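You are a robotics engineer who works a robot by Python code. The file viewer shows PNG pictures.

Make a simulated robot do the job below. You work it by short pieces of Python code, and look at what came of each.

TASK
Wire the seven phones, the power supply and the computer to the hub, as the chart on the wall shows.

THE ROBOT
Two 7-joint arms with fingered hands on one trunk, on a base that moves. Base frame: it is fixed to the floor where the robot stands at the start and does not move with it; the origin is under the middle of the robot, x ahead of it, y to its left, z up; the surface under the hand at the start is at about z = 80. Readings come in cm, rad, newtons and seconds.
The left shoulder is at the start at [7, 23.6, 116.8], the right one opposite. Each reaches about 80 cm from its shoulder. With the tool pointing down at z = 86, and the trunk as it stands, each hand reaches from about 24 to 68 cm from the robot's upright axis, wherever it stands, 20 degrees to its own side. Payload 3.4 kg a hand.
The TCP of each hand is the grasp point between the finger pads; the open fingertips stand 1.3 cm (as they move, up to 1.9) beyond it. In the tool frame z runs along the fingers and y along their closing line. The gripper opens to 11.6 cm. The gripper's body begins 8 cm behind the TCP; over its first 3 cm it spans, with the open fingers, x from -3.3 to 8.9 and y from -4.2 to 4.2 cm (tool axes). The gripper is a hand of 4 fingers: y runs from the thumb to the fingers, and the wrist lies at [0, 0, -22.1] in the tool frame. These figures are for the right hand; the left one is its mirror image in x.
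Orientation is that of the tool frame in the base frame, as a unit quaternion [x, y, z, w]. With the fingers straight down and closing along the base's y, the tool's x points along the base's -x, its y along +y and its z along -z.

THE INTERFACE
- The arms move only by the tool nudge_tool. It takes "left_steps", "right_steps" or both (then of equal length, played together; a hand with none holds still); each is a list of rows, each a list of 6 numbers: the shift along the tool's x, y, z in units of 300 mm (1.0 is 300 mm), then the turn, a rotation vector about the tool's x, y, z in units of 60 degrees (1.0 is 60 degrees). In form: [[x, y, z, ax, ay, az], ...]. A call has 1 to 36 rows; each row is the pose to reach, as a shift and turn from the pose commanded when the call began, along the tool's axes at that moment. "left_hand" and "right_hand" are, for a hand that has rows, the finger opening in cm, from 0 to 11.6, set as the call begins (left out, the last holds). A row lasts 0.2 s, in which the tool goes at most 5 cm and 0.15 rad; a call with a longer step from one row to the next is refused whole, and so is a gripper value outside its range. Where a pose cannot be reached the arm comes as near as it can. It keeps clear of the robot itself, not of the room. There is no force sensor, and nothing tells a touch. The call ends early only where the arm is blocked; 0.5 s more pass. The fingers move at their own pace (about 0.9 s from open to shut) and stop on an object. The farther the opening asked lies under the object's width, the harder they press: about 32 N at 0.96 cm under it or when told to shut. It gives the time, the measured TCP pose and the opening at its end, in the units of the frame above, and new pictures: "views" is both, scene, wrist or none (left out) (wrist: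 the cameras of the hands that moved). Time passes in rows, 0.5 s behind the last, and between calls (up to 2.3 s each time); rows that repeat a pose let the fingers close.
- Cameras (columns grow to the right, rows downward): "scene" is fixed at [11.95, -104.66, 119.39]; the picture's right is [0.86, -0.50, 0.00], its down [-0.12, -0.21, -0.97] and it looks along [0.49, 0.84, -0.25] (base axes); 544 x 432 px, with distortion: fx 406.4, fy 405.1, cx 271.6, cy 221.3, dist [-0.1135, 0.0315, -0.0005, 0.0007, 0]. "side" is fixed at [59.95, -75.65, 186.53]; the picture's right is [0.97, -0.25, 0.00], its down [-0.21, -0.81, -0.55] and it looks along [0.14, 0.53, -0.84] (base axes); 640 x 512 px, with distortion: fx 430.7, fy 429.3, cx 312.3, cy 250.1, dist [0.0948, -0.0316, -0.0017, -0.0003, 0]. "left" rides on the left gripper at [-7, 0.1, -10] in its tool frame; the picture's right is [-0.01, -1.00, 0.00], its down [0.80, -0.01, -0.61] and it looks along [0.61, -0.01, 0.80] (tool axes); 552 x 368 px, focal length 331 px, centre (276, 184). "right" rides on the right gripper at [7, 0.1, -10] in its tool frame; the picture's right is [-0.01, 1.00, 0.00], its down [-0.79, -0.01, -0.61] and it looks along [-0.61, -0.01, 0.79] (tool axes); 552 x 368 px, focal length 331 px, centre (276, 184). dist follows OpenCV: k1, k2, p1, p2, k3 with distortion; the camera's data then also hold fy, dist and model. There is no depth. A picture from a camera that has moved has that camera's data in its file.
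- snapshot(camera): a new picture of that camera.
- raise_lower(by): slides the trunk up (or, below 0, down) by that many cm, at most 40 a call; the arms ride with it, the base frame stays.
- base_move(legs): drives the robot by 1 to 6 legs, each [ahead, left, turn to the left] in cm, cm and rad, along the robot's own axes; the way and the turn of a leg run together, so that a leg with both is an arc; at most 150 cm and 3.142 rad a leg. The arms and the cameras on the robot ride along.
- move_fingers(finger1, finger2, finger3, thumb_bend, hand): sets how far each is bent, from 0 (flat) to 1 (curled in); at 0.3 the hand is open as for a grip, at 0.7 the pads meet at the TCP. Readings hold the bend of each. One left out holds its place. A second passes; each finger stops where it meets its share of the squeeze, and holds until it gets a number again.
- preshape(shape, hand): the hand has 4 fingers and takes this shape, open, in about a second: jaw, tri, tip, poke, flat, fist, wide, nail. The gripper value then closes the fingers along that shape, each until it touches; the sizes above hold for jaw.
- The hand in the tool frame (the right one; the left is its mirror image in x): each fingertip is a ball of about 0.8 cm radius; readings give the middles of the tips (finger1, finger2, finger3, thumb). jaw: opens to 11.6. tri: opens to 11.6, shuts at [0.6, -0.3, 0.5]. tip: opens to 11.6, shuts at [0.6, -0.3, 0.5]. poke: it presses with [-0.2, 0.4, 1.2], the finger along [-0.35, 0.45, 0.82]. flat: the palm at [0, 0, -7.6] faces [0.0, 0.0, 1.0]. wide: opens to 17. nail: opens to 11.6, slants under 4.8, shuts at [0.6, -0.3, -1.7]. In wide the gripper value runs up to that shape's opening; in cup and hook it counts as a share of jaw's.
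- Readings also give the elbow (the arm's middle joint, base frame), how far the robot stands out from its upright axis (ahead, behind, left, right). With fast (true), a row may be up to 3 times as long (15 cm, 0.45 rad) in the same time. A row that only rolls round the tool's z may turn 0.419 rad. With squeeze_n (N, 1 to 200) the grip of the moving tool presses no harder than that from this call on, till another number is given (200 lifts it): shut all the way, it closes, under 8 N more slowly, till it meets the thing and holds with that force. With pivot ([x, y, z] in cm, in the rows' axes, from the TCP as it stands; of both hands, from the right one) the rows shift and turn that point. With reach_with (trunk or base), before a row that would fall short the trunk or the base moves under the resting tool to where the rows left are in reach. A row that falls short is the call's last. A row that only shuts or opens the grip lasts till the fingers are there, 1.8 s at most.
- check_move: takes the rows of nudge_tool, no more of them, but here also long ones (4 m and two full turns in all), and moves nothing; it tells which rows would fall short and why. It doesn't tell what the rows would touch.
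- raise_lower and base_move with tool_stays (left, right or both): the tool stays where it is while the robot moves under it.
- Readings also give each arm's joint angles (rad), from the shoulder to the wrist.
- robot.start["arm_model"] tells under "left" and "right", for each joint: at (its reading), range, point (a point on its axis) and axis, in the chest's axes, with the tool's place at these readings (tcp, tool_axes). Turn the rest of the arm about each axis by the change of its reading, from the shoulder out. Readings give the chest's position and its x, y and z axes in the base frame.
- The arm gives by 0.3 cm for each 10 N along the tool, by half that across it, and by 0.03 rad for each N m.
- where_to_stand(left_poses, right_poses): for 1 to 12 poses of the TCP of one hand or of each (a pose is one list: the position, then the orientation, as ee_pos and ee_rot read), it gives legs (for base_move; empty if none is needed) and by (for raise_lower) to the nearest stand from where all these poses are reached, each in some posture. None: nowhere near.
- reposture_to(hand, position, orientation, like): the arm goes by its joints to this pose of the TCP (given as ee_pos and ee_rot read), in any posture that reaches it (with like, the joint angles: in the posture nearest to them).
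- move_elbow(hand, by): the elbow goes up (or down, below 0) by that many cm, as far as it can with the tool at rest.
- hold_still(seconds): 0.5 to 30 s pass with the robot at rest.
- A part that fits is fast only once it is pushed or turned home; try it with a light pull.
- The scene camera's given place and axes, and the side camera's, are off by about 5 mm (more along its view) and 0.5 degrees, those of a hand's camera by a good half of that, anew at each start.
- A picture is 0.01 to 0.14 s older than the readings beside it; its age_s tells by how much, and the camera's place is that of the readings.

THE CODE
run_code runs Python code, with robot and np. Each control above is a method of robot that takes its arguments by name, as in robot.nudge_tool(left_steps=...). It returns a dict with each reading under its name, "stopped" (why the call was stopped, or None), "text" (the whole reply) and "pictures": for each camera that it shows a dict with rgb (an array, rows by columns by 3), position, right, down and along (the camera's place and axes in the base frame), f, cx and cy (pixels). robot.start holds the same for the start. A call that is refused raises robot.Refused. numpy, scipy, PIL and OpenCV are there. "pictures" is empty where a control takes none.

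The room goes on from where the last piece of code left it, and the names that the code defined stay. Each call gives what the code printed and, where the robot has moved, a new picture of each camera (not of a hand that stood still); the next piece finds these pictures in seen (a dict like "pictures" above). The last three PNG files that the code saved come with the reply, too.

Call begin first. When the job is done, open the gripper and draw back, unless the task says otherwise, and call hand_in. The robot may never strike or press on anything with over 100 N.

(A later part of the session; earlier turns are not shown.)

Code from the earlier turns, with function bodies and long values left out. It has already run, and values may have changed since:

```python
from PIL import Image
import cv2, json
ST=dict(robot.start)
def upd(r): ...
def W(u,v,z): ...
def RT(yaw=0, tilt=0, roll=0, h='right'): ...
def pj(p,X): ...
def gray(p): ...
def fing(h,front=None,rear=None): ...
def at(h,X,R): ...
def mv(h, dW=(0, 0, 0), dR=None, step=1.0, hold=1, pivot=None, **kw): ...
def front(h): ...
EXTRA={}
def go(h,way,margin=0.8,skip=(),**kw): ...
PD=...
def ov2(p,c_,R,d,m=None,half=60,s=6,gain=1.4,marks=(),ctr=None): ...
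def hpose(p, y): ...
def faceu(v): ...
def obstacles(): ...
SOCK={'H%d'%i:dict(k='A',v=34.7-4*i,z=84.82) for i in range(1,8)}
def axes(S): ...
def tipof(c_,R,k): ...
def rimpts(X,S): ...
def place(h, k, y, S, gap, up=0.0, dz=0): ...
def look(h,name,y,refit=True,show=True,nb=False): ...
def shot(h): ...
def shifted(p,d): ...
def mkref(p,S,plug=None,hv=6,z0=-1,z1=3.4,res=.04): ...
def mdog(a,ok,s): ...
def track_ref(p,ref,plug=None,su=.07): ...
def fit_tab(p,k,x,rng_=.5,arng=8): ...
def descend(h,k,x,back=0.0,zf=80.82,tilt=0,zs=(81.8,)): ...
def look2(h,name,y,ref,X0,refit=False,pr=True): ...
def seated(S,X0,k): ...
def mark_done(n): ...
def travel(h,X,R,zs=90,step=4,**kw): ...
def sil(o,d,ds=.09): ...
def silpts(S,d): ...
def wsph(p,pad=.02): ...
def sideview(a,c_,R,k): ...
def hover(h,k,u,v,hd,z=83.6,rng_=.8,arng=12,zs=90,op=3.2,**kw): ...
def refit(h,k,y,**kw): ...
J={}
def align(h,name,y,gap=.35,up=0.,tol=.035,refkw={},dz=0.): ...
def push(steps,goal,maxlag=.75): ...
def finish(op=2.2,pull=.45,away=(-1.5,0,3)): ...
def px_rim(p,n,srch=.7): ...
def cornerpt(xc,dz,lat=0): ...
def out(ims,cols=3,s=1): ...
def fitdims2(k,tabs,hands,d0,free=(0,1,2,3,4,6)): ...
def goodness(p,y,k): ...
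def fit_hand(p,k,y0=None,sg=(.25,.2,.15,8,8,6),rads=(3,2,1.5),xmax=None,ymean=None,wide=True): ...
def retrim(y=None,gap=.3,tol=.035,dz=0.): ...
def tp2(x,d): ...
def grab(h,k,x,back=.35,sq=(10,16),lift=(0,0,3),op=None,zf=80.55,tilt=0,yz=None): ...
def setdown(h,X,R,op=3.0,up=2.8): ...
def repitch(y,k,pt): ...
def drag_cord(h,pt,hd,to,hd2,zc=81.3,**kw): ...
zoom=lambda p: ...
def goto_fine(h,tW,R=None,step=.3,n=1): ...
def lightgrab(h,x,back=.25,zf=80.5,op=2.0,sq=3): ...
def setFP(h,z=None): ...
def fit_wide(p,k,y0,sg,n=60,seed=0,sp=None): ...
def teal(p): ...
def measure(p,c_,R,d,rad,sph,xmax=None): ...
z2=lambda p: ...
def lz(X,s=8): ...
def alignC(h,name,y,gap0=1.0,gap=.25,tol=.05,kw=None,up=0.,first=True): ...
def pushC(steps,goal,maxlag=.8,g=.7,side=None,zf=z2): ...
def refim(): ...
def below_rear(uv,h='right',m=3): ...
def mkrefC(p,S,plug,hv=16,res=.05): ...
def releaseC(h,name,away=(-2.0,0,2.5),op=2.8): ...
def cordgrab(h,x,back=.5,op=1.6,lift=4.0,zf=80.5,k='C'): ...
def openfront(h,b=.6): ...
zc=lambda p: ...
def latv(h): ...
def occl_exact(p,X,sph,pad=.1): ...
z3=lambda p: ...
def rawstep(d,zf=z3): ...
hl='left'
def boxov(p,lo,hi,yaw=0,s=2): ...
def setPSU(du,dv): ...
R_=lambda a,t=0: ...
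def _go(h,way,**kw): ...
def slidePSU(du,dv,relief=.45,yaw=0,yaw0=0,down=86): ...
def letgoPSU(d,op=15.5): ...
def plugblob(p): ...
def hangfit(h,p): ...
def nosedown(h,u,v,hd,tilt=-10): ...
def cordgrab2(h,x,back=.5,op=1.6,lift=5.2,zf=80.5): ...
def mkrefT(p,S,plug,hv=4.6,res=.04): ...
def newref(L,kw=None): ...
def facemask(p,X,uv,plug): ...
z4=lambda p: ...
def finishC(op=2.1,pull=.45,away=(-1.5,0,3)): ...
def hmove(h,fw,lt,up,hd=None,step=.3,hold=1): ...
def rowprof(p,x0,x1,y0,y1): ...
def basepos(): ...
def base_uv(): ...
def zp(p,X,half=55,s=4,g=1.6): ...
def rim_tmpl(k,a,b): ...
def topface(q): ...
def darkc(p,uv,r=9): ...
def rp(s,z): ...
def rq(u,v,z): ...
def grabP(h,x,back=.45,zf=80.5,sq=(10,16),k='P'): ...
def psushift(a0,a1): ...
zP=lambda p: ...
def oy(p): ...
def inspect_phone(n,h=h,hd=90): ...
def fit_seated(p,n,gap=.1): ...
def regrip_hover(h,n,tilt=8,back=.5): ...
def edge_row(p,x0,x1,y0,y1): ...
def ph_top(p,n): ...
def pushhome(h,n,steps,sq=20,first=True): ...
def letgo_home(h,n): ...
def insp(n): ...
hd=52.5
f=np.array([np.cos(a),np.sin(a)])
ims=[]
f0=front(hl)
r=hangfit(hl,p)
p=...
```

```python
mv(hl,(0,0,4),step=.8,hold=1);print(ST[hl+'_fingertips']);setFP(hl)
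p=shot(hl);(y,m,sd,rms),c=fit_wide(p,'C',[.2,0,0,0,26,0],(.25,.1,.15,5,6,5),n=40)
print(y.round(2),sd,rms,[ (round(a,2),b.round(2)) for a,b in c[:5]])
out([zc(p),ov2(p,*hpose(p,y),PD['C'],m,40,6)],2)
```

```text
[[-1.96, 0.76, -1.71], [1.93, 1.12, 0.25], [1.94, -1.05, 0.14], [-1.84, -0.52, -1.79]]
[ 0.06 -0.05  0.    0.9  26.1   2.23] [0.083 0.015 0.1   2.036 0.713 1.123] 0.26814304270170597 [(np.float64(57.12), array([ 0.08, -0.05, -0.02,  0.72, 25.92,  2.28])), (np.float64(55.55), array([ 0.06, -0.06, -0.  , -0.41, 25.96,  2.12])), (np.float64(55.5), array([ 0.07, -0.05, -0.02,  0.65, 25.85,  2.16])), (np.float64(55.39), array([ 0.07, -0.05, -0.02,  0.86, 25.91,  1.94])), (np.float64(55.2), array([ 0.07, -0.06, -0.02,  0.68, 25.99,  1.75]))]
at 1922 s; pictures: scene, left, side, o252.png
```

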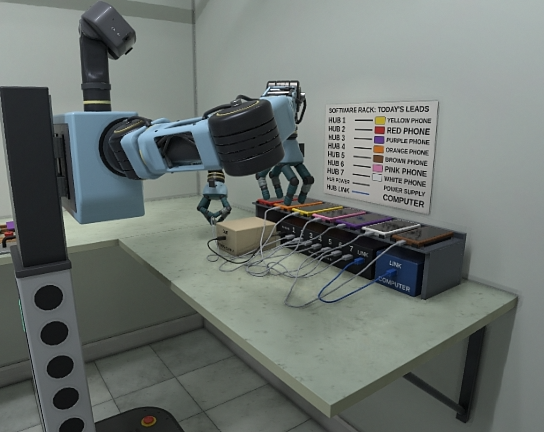

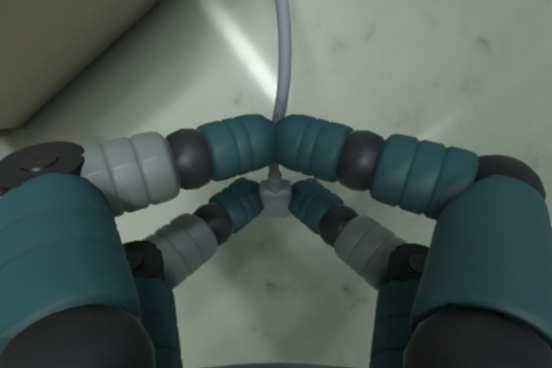

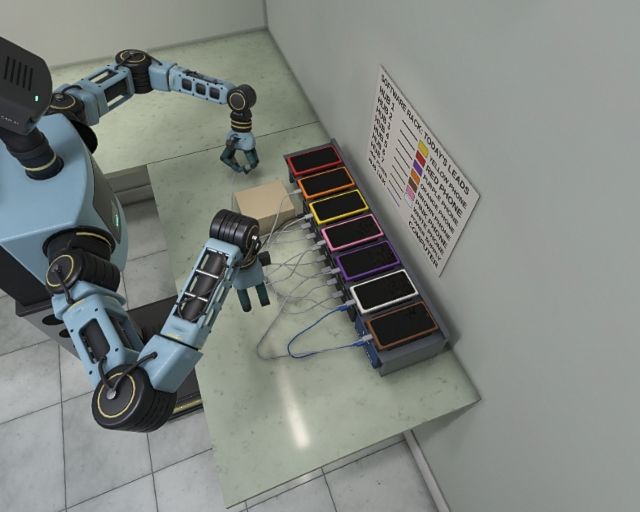

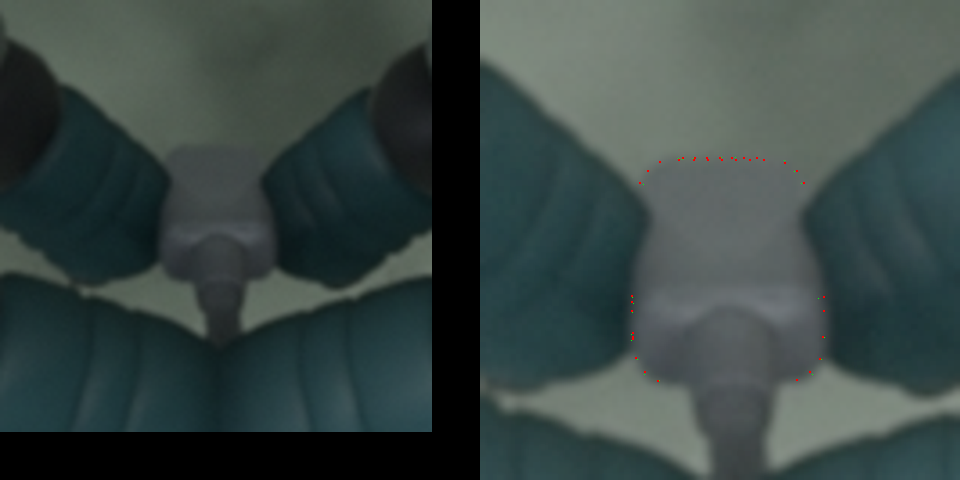

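```python
J['modeC']=True;J['modeT']=False;S=SOCK['red'];y0=y.copy()
sk=tuple(['phones']+[e for e in EXTRA if e.startswith('plug')])
print(obstacles().keys(), obstacles().get('psu'))
go(hl,[at(hl,W(-15,55,90),RT(40,0,h=hl)),at(hl,W(-12,51,95),RT(18,20,h=hl))],step=1.5,hold=1,quiet=True)
p=shot(hl);print(ST[hl+'_fingertips']);out([p['rgb'],zc(p)],2)
```

```text
dict_keys(['table', 'hub', 'hub2', 'shelf', 'shelf2', 'phones', 'legL', 'legR', 'wall', 'psu', 'plug_H6', 'plug_H7', 'plug_HL', 'plug_CL', 'plug_white', 'plug_H5', 'plug_brown', 'plug_H4', 'plug_H3', 'plug_H2', 'plug_H1', 'plug_pink', 'plug_purple', 'plug_HP', 'plug_OUT', 'plug_yellow', 'plug_orange']) (array([-19.15,  35.3 ,  80.  ]), array([-4.15, 47.3 , 88.5 ]))
[[-1.96, 0.76, -1.71], [1.93, 1.12, 0.25], [1.94, -1.05, 0.14], [-1.84, -0.52, -1.79]]
at 1924 s; pictures: scene, left, side, o253.png
```

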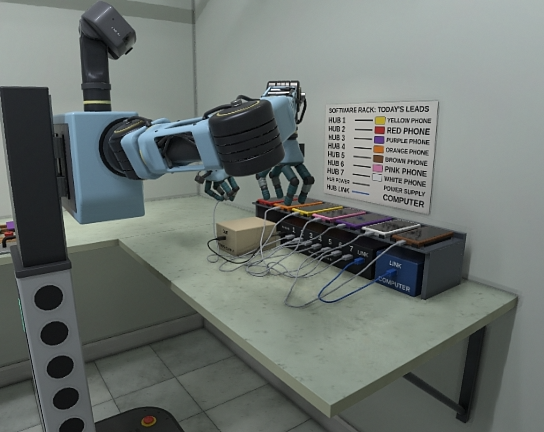

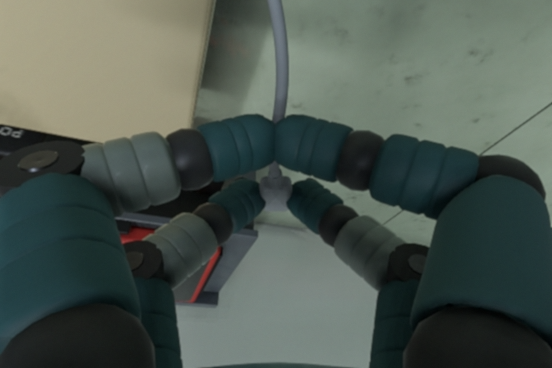

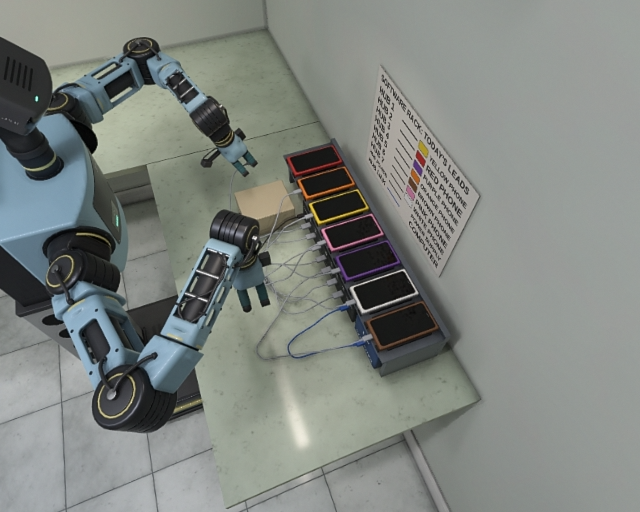

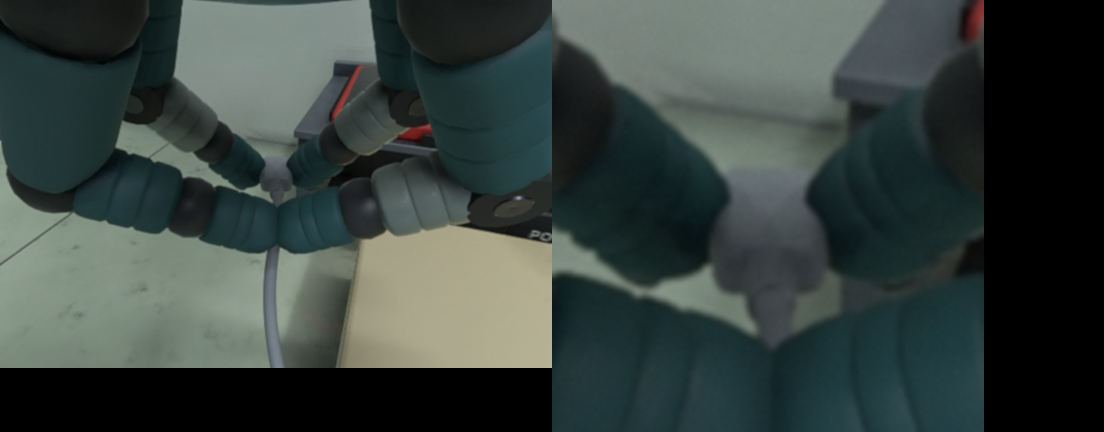

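```python
(y,m,sd,rms),c=fit_wide(p,'C',[.06,-.05,-.1,0,30,2],(.2,.1,.15,5,6,5),n=40)
print(y.round(2),sd,rms,[ (round(a,2),b.round(2)) for a,b in c[:5]])
upd(robot.hold_still(seconds=1));p2=shot(hl)
out([zc(p),ov2(p,*hpose(p,y),PD['C'],m,40,6),zc(p2)],3);print(ST[hl+'_fingertips'])
```

```text
[-0.08 -0.05 -0.13 -1.33 30.04  1.83] [0.093 0.018 0.115 2.216 0.971 1.51 ] 0.35408239443502615 [(np.float64(35.43), array([-0.06, -0.06, -0.15, -1.09, 29.86,  2.27])), (np.float64(34.69), array([-0.07, -0.06, -0.14, -0.47, 29.84,  1.61])), (np.float64(34.65), array([-0.09, -0.06, -0.13,  0.18, 29.93,  1.34])), (np.float64(34.49), array([-0.08, -0.06, -0.14, -0.34, 29.78,  1.55])), (np.float64(34.49), array([-0.08, -0.05, -0.13, -0.31, 30.  ,  1.83]))]
[[-1.96, 0.76, -1.71], [1.93, 1.12, 0.25], [1.94, -1.05, 0.14], [-1.84, -0.52, -1.79]]
at 1925 s; pictures: scene, side, o254.png
```

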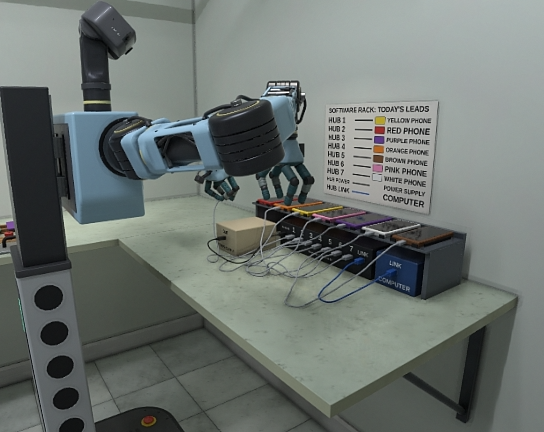

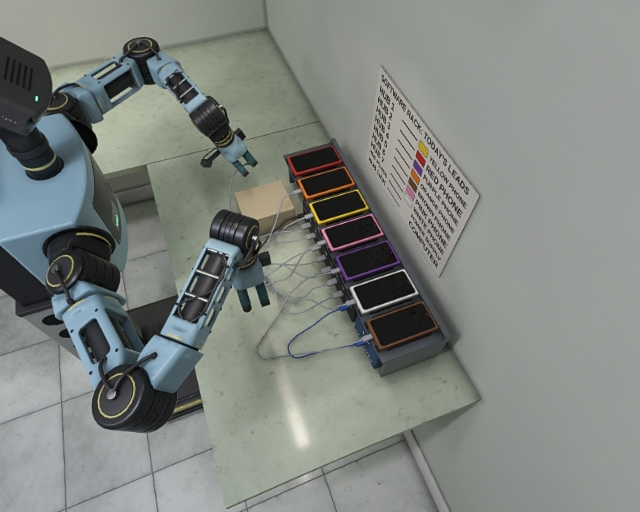

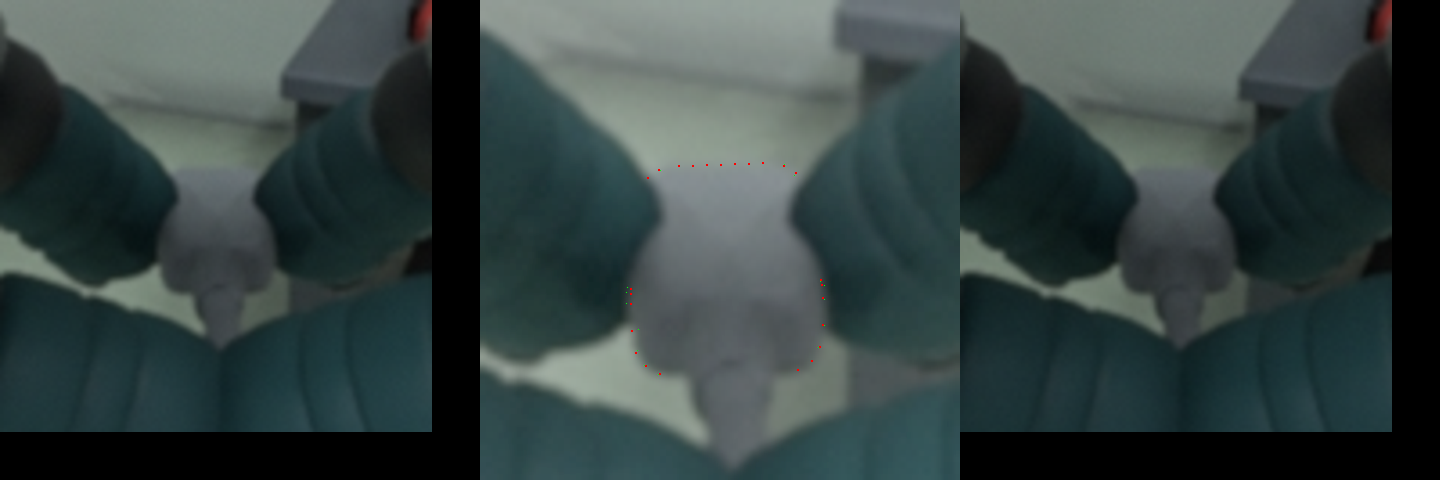

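```python
go(hl,[place(hl,'C',y,S,5,0,dz=1.0),place(hl,'C',y,S,1.9,0)],step=.8,hold=2,margin=.2,quiet=True,skip=sk)
p=shot(hl);print(ST[hl+'_fingertips'])
(y2,m,sd,rms),c=fit_wide(p,'C',y,(.15,.08,.1,4,4,4),n=30)
print(y2.round(2),sd,rms,[ (round(a,2),b.round(2)) for a,b in c[:4]])
out([p['rgb'],zc(p),ov2(p,*hpose(p,y2),PD['C'],m,40,6,gain=1.6)],3)
```

```text
[[-1.96, 0.76, -1.71], [1.93, 1.12, 0.25], [1.94, -1.05, 0.14], [-1.84, -0.52, -1.79]]
[-0.13 -0.04 -0.08 -0.13 27.06  1.51] [0.068 0.019 0.083 2.152 0.915 1.512] 0.40368996615924124 [(np.float64(56.49), array([-0.12, -0.05, -0.11, -0.41, 26.91,  1.94])), (np.float64(56.29), array([-0.12, -0.05, -0.1 , -0.4 , 26.9 ,  2.04])), (np.float64(56.16), array([-0.11, -0.05, -0.11, -0.46, 26.87,  2.  ])), (np.float64(56.07), array([-0.12, -0.03, -0.1 ,  0.04, 26.83,  2.55]))]
at 1928 s; pictures: scene, left, side, o255.png
```

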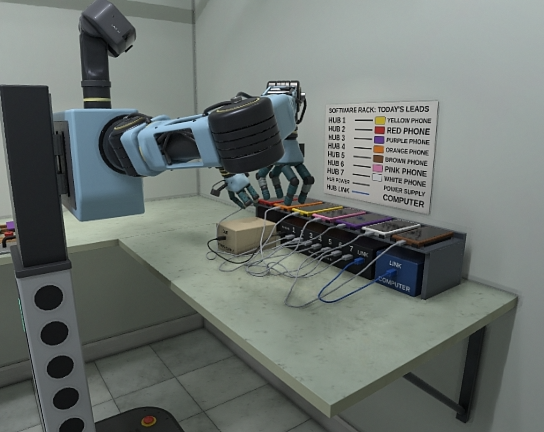

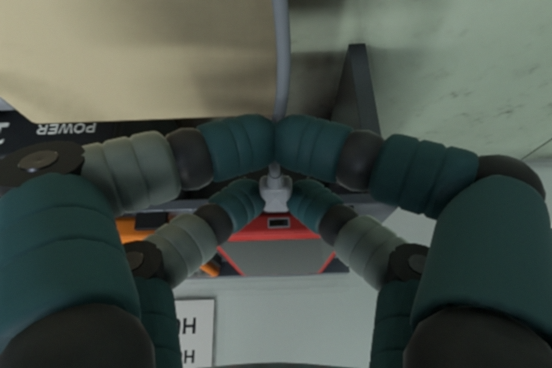

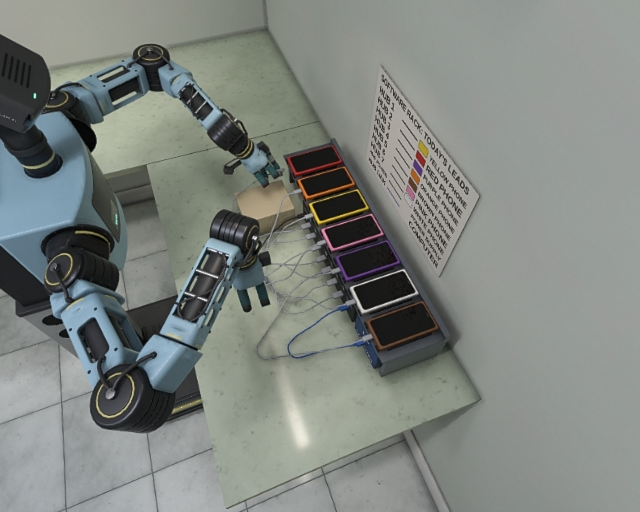

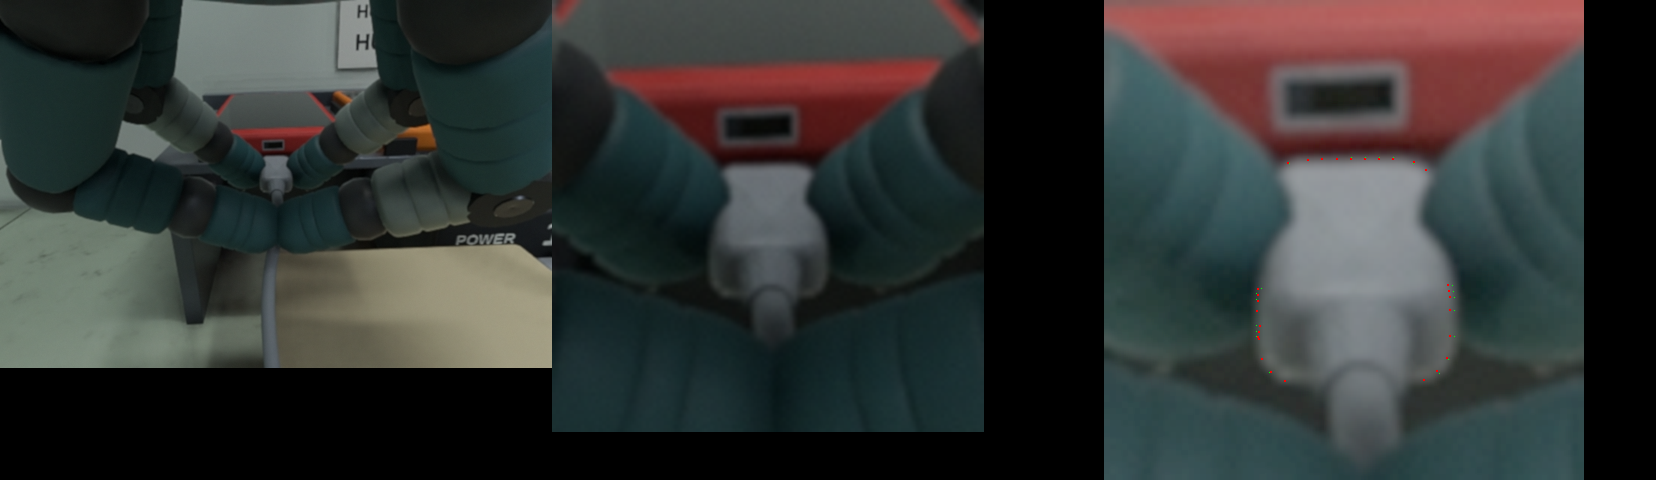

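```python
y=.7*y2+.3*y;print(y.round(2))
ims=alignC(hl,'red',y,first=False,gap0=1.5);out(ims+[z3(J['L']['p'])],3)
```

```text
[-0.12 -0.04 -0.1  -0.49 27.95  1.61]
red tip-socket [-2.125 -0.05   0.001] ang [ 0.9 -2.1 -0.6] rim [0.86 0.93] [0.042 0.085] y [-0.12 -0.04 -0.1  -0.49 27.95  1.61]
red tip-socket [-1.519 -0.039 -0.019] ang [-0.1 -0.   0.2] rim [0.86 0.82] [0.121 0.078] y [-0.12 -0.04 -0.1  -0.49 27.95  1.61]
red off [ 0.2  -0.37 -0.19] ang [-0.  -0.   0.1] trk 0.78 [ 0.44 -0.44 -0.19] y 
red off [-0.27  0.07 -0.08] ang [-0.1 -0.1  0.1] trk 0.86 [ 0.31 -0.35 -0.22] y 
red off [-0.36  0.07  0.01] ang [-0.  -0.1  0.1] trk 0.86 [ 0.36 -0.28 -0.11] y 
red off [-0.24 -0.05  0.03] ang [0.  0.  0.1] trk 0.83 [ 0.37 -0.34 -0.1 ] y 
red off [-0.18 -0.1   0.03] ang [-0.  -0.   0.1] trk 0.82 [ 0.41 -0.37 -0.12] y
at 1933 s; pictures: scene, left, side, o256.png
```

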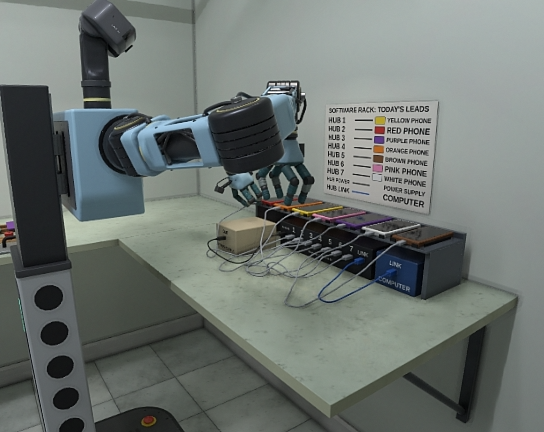

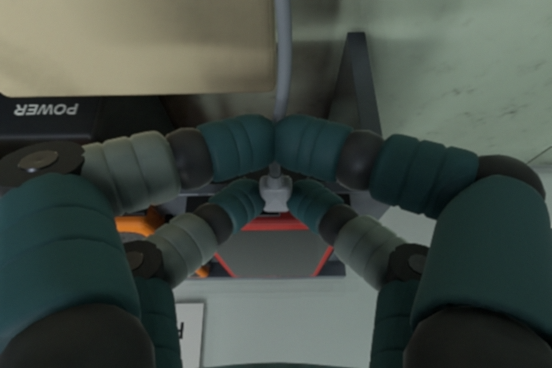

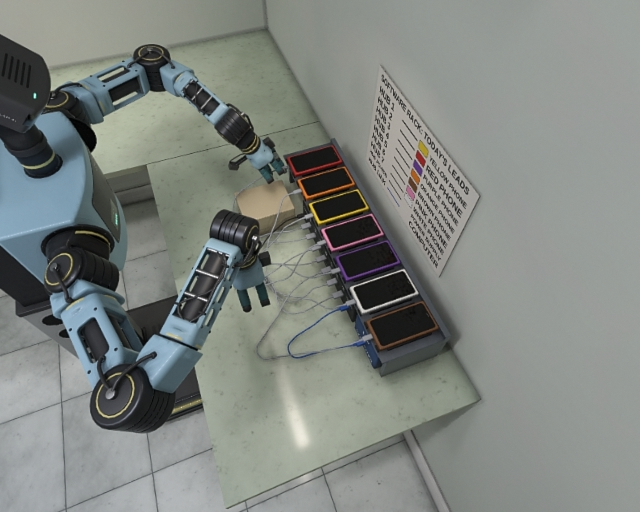

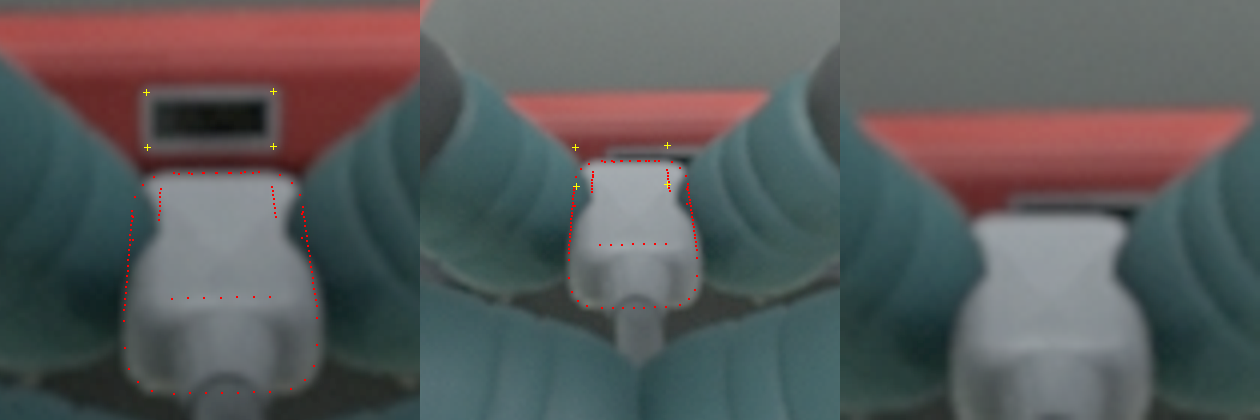

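```python
mv(hl,(-1.0,-.3,-.0),step=.3,hold=2)
J['modeC']=False;J['modeT']=True
L=look(hl,'red',y,refit=False)
p=L['p'];(y2,m,sd,rms),c=fit_wide(p,'C',y,(.15,.08,.1,4,4,4),n=15);print(y2.round(2))
ref=mkrefT(p,S,(*hpose(p,y),PD['C']));uv=pj(p,ref['X'])[ref['ok']].astype(int);a=p['rgb'].copy();a[uv[:,1],uv[:,0],2]=255
out([L['im'],np.array(Image.fromarray(a).crop((176,60,376,220)).resize((800,640)))],2)
```

```text
red tip-socket [-1.647  0.106  0.176] ang [-0.1  0.   0.2] rim [0.91 0.65] [ 0.128 -0.01 ] y [-0.12 -0.04 -0.1  -0.49 27.95  1.61]
[-0.01 -0.04 -0.04  0.38 26.47  1.18]
at 1934 s; pictures: scene, left, side, o257.png
```

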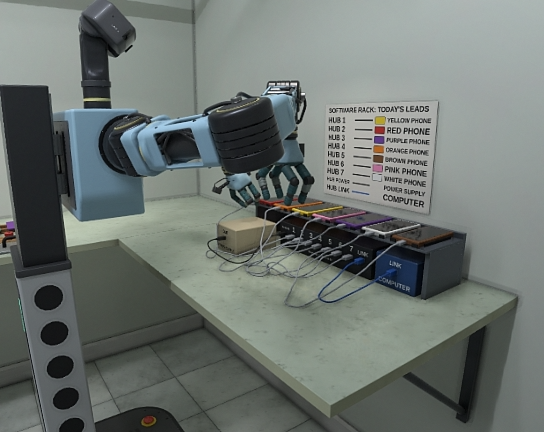

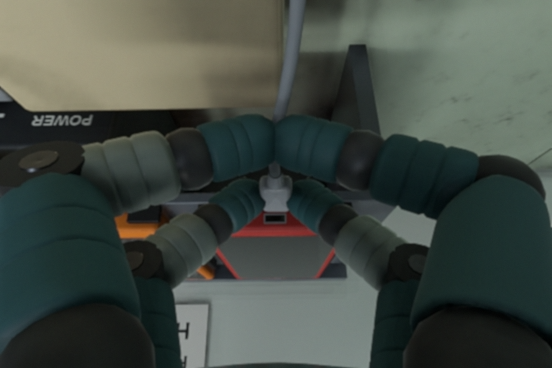

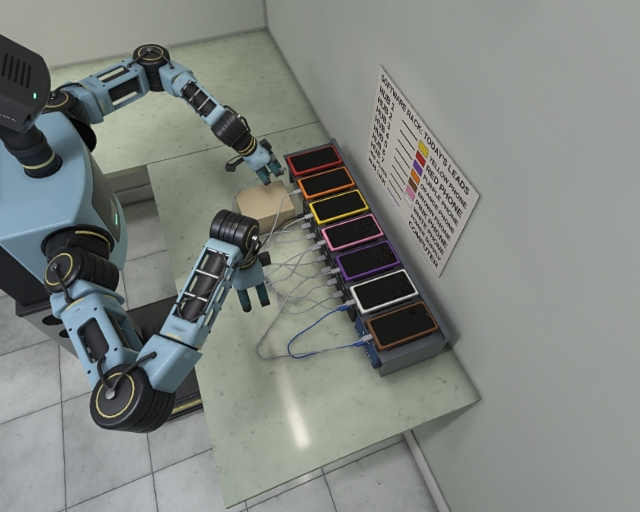

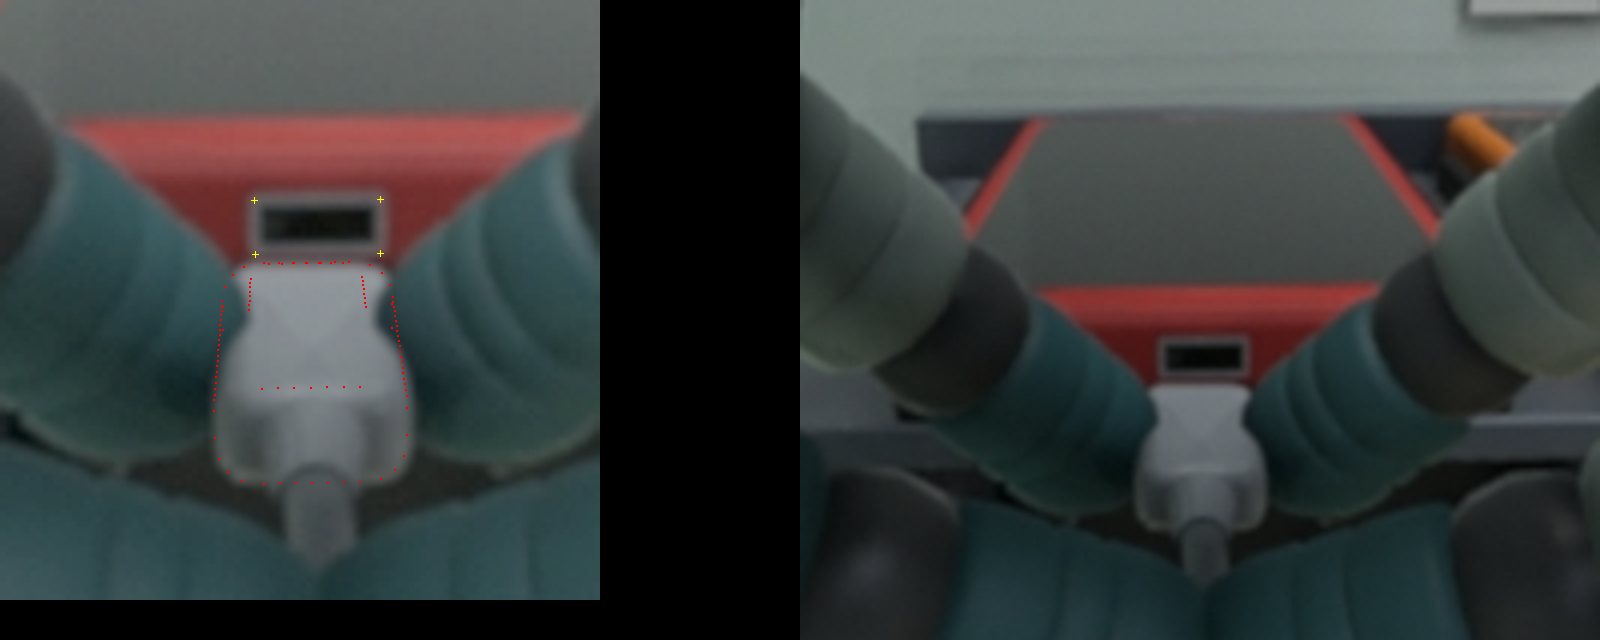

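```python
print(ref['ok'].sum())
```

```text
0
at 1934 s; pictures: none, as the robot has not moved
```

```python
_facemask1=facemask
def facemask(p,X,uv,plug):
    if J.get('modeG'):
        dx=np.abs(uv[...,0]-276)
        return (uv[...,1]>30)&(uv[...,1]<153)&(dx<np.interp(uv[...,1],[40,77,120,135,153],[100,94,51,37,17]))
    return _facemask1(p,X,uv,plug)
_mkrefT0=mkrefT
def mkrefT(p,S,plug,hv=4.6,res=.04):
    if not J.get('modeG'): return _mkrefT0(p,S,plug,hv,res)
    en,el,ez=axes(S);C=W(S['u'],S['v'],S['z']);A=np.arange(-hv,hv,res)
    B=np.arange(-.7,.68,res);D=np.arange(0,12,res*2.5)
    X=np.concatenate([C+A[None,:,None]*el+B[:,None,None]*ez,C+.68*ez+A[None,:,None]*el+D[:,None,None]*en])
    uv=pj(p,X).astype(np.float32);a=cv2.remap(np.log(gray(p)+10),uv[...,0],uv[...,1],cv2.INTER_CUBIC)
    DD=np.r_[B*0-1,D][:,None]+0*A;AA=np.abs(A)[None]+0*DD
    ok=facemask(p,X,uv,plug)&(((DD<1.6)&(AA<3.6))|((AA>2.6)&(AA<3.7)))
    return dict(X=X,a=a,ok=ok)
J['modeG']=True
ref=mkrefT(p,S,(*hpose(p,y),PD['C']));uv=pj(p,ref['X'])[ref['ok']].astype(int);a=p['rgb'].copy();a[uv[:,1],uv[:,0],2]=255
y=np.array([-.08,-.04,-.08,0,27.5,1.4])
ims=alignC(hl,'red',y,first=False,gap0=1.5);out(ims+[z3(J['L']['p']),np.array(Image.fromarray(a).crop((176,60,376,220)).resize((500,400)))],4)
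```

```text
red tip-socket [-1.623  0.103  0.227] ang [ 0.5 -0.4 -0. ] rim [0.94 0.59] [ 0.127 -0.014] y [-0.08 -0.04 -0.08  0.   27.5   1.4 ]
red tip-socket [-1.512  0.009 -0.026] ang [ 0.2 -0.  -0.1] rim [0.84 0.84] [0.013 0.025] y [-0.08 -0.04 -0.08  0.   27.5   1.4 ]
red off [-0.18 -0.02  0.02] ang [ 0.3 -0.2 -0. ] trk 0.96 [-0.05 -0.04 -0.05] y
at 1936 s; pictures: scene, left, side, o258.png
```

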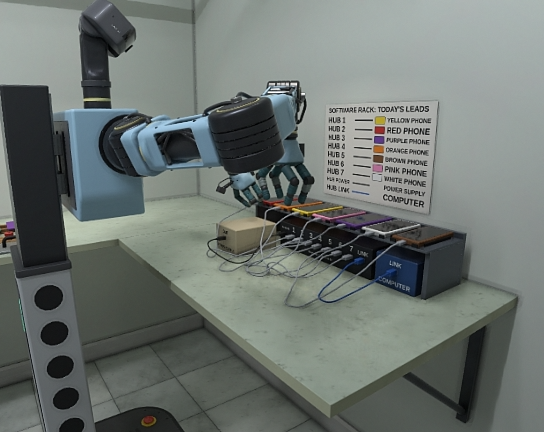

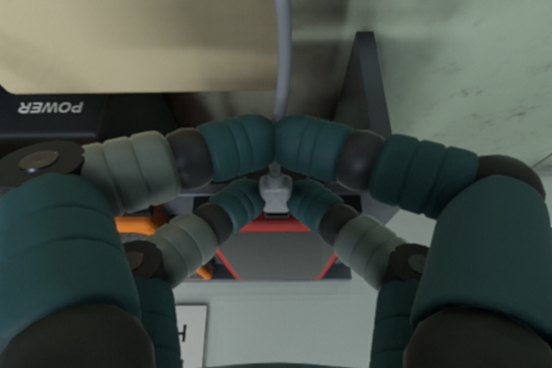

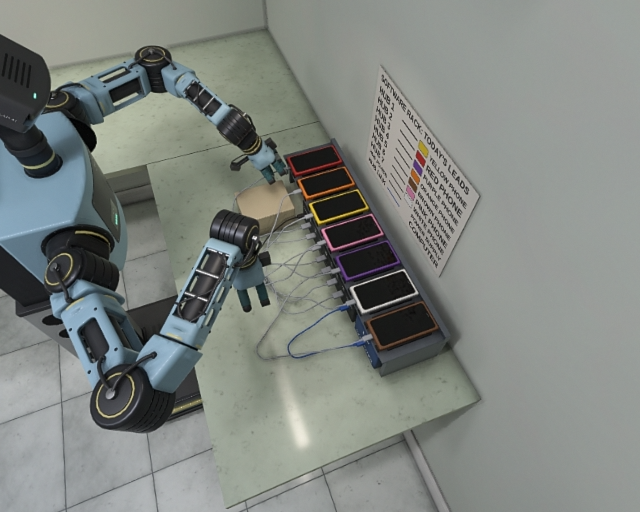

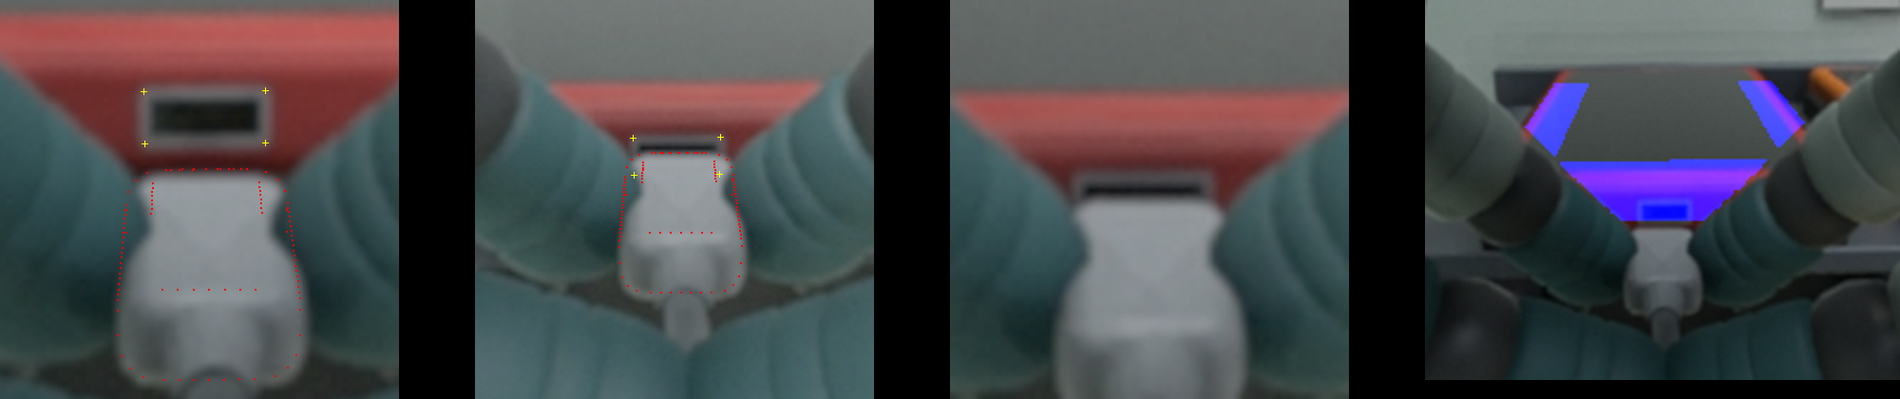

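```python
ims=pushC([.15,.15,.2,.2,.2,.15,.15],goal=.66,maxlag=.5,zf=z3,g=.5);out(ims,4)
```

```text
red off [-0.25 -0.01  0.04] ang [ 0.2 -0.1 -0. ] trk 0.92 [ 0.   -0.1   0.12] y 
red off [ 0.01 -0.05 -0.02] ang [ 0.2 -0.3 -0.1] trk 0.95 [-0.   -0.01 -0.01] y 
red off [-0.02 -0.04 -0.03] ang [ 0.2 -0.2 -0.1] trk 0.95 [-0.05 -0.06  0.03] y 
red off [ 0.1  -0.05  0.09] ang [ 0.1 -0.2  0. ] trk 0.96 [-0.07 -0.09  0.05] y 
red off [ 0.26 -0.01  0.04] ang [ 0.2 -0.3 -0.1] trk 0.96 [ 0.04 -0.16  0.01] y 
red off [ 0.33 -0.01  0.01] ang [ 0.2 -0.2 -0.1] trk 0.95 [-0.1  -0.09  0.07] y 
 lag 0.54 [[-1.96, 0.76, -1.71], [1.93, 1.12, 0.25], [1.94, -1.05, 0.14], [-1.84, -0.52, -1.79]]
at 1940 s; pictures: scene, left, side, o259.png
```

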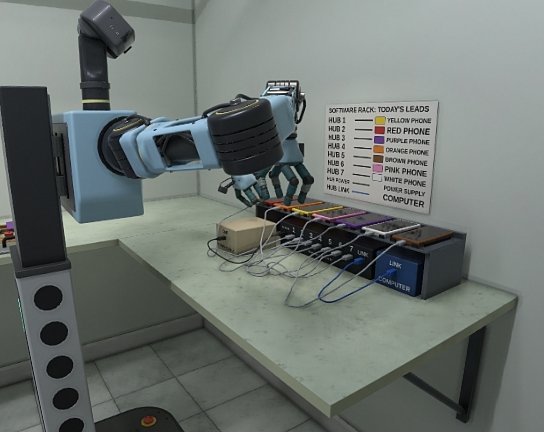

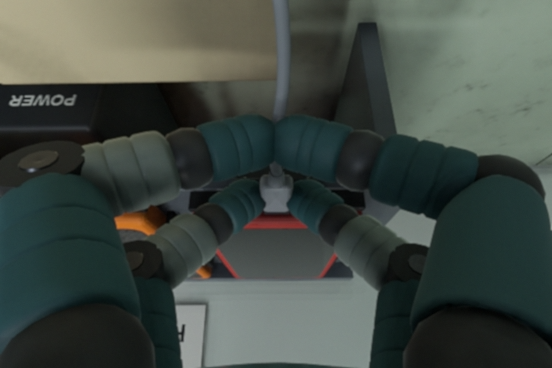

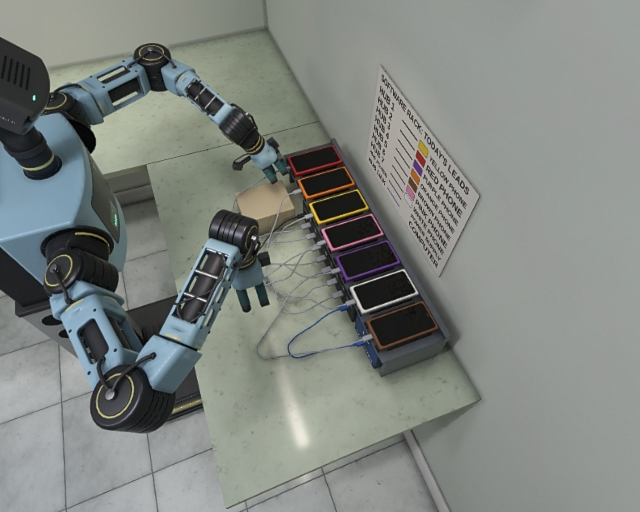

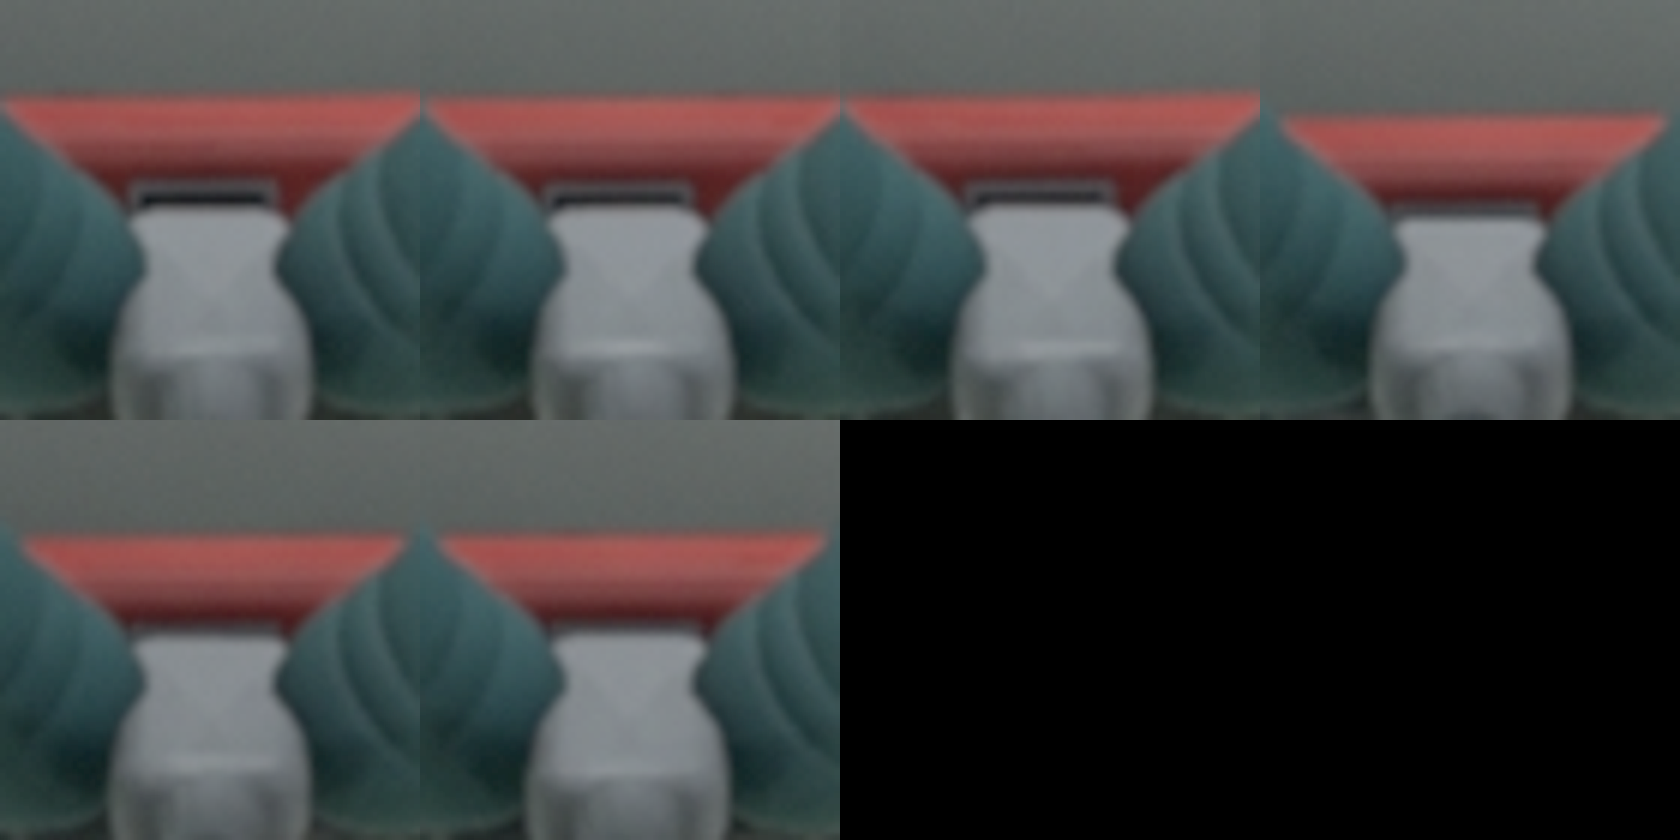

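```python
ims=pushC([.12,.12,.12,.12],goal=.68,maxlag=.72,zf=z3,g=.4);out(ims,4)
```

```text
red off [ 0.46 -0.02 -0.03] ang [ 0.1 -0.3 -0.1] trk 0.95 [-0.01 -0.2  -0.03] y 
red off [0.56 0.02 0.04] ang [ 0.2 -0.1 -0.2] trk 0.93 [-0.11 -0.13  0.01] y 
red off [ 0.6  -0.03  0.02] ang [ 0.2 -0.1 -0.1] trk 0.92 [-0.1  -0.14  0.02] y 
red off [ 0.71 -0.    0.02] ang [ 0.2 -0.2 -0.1] trk 0.9 [-0.04 -0.15  0.02] y 
 lag 0.63 [[-1.96, 0.76, -1.71], [1.93, 1.12, 0.25], [1.94, -1.05, 0.14], [-1.84, -0.52, -1.79]]
at 1942 s; pictures: scene, left, side, o260.png
```

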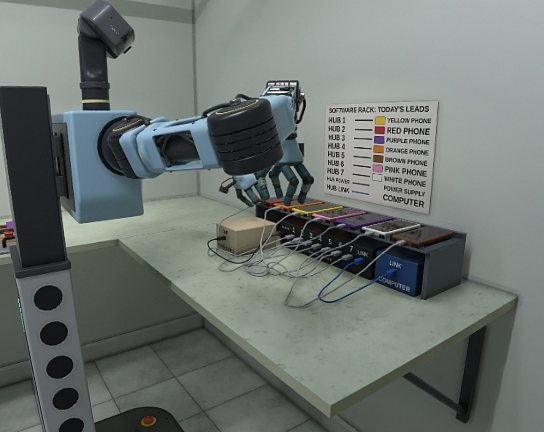

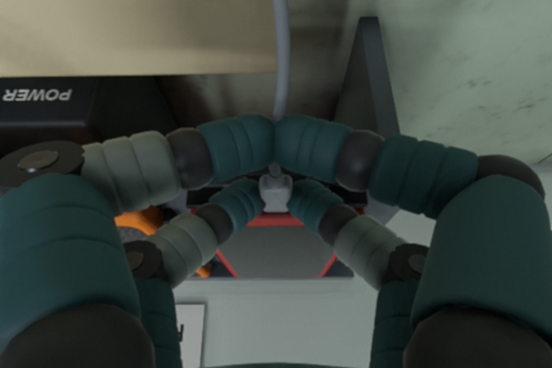

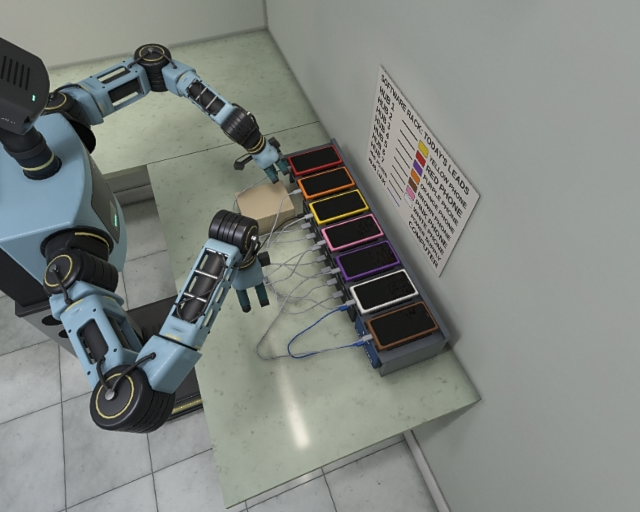

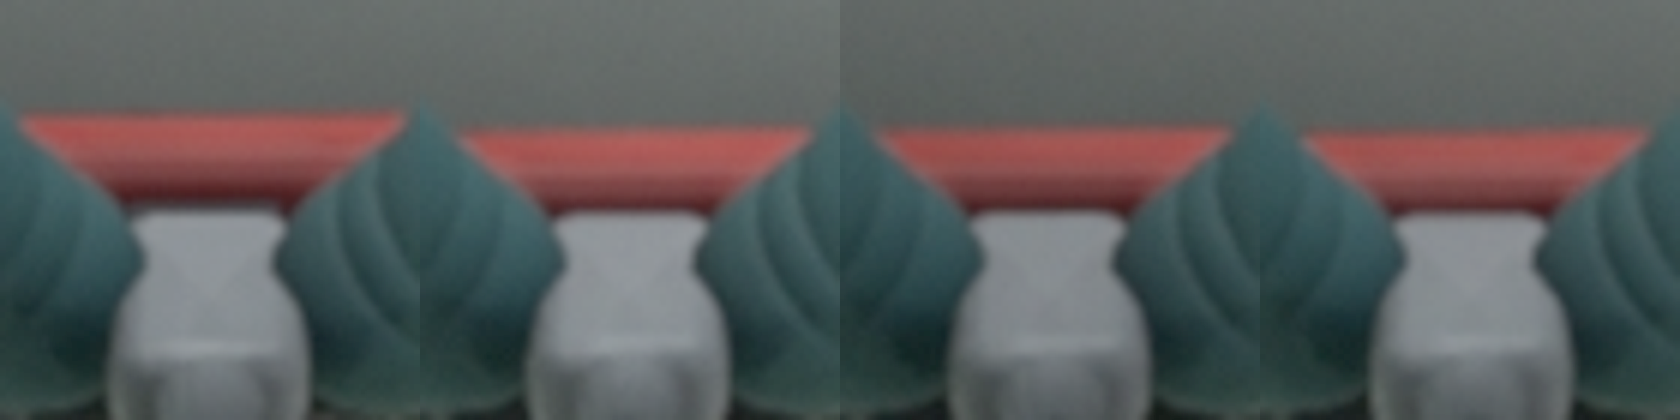

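```python
ims=pushC([.12,.12],goal=.95,maxlag=.8,zf=z3,g=.4);out(ims,4)
```

```text
red off [ 0.71 -0.    0.02] ang [ 0.2 -0.2 -0.1] trk 0.9 [-0.05 -0.15  0.02] y 
red off [ 0.76 -0.01  0.02] ang [ 0.2 -0.2 -0.1] trk 0.91 [-0.01 -0.16  0.01] y 
 lag 0.82 [[-1.96, 0.76, -1.71], [1.93, 1.12, 0.25], [1.94, -1.05, 0.14], [-1.84, -0.52, -1.79]]
at 1943 s; pictures: scene, side, o261.png
```

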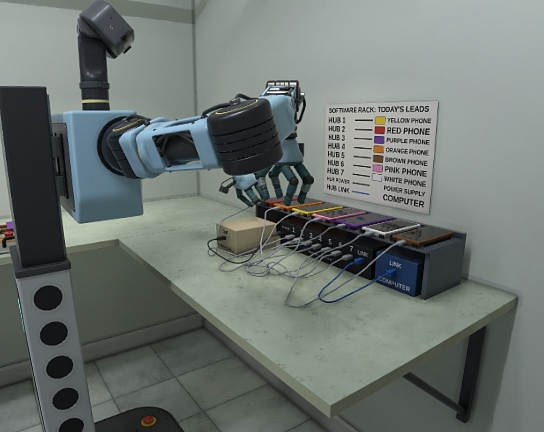

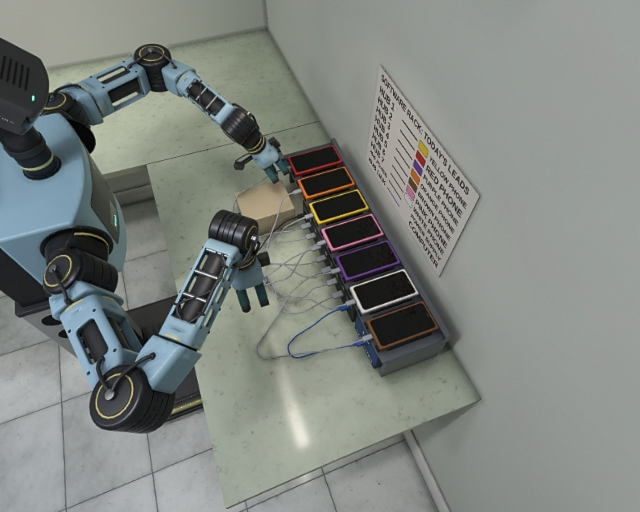

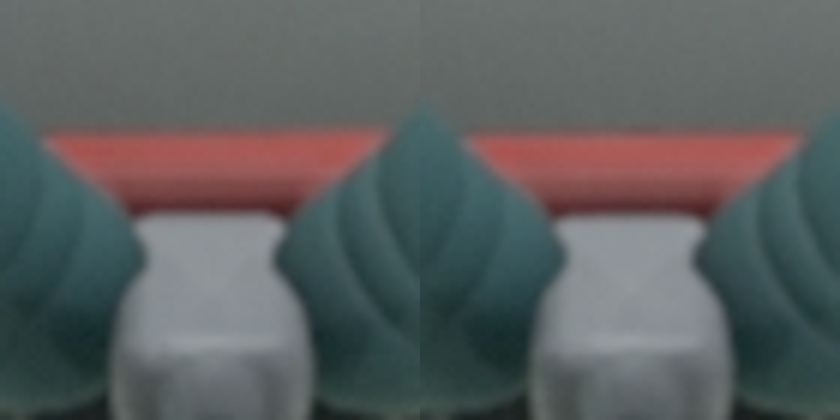

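```python
ims=[rawstep([.12,0,0]) for i in range(2)];print(ST[hl+'_fingertips']);out(ims,4)
```

```text
red off [ 0.9  -0.02  0.03] ang [ 0.3 -0.3 -0.1] trk 0.9 [ 0.02 -0.1   0.09] y 
    cmd 1.71
red off [ 0.86 -0.02  0.04] ang [ 0.3 -0.3 -0.1] trk 0.9 [-0.04 -0.1   0.1 ] y 
    cmd 1.83
[[-1.96, 0.76, -1.71], [1.93, 1.12, 0.25], [1.94, -1.05, 0.14], [-1.84, -0.52, -1.79]]
at 1944 s; pictures: scene, side, o262.png
```

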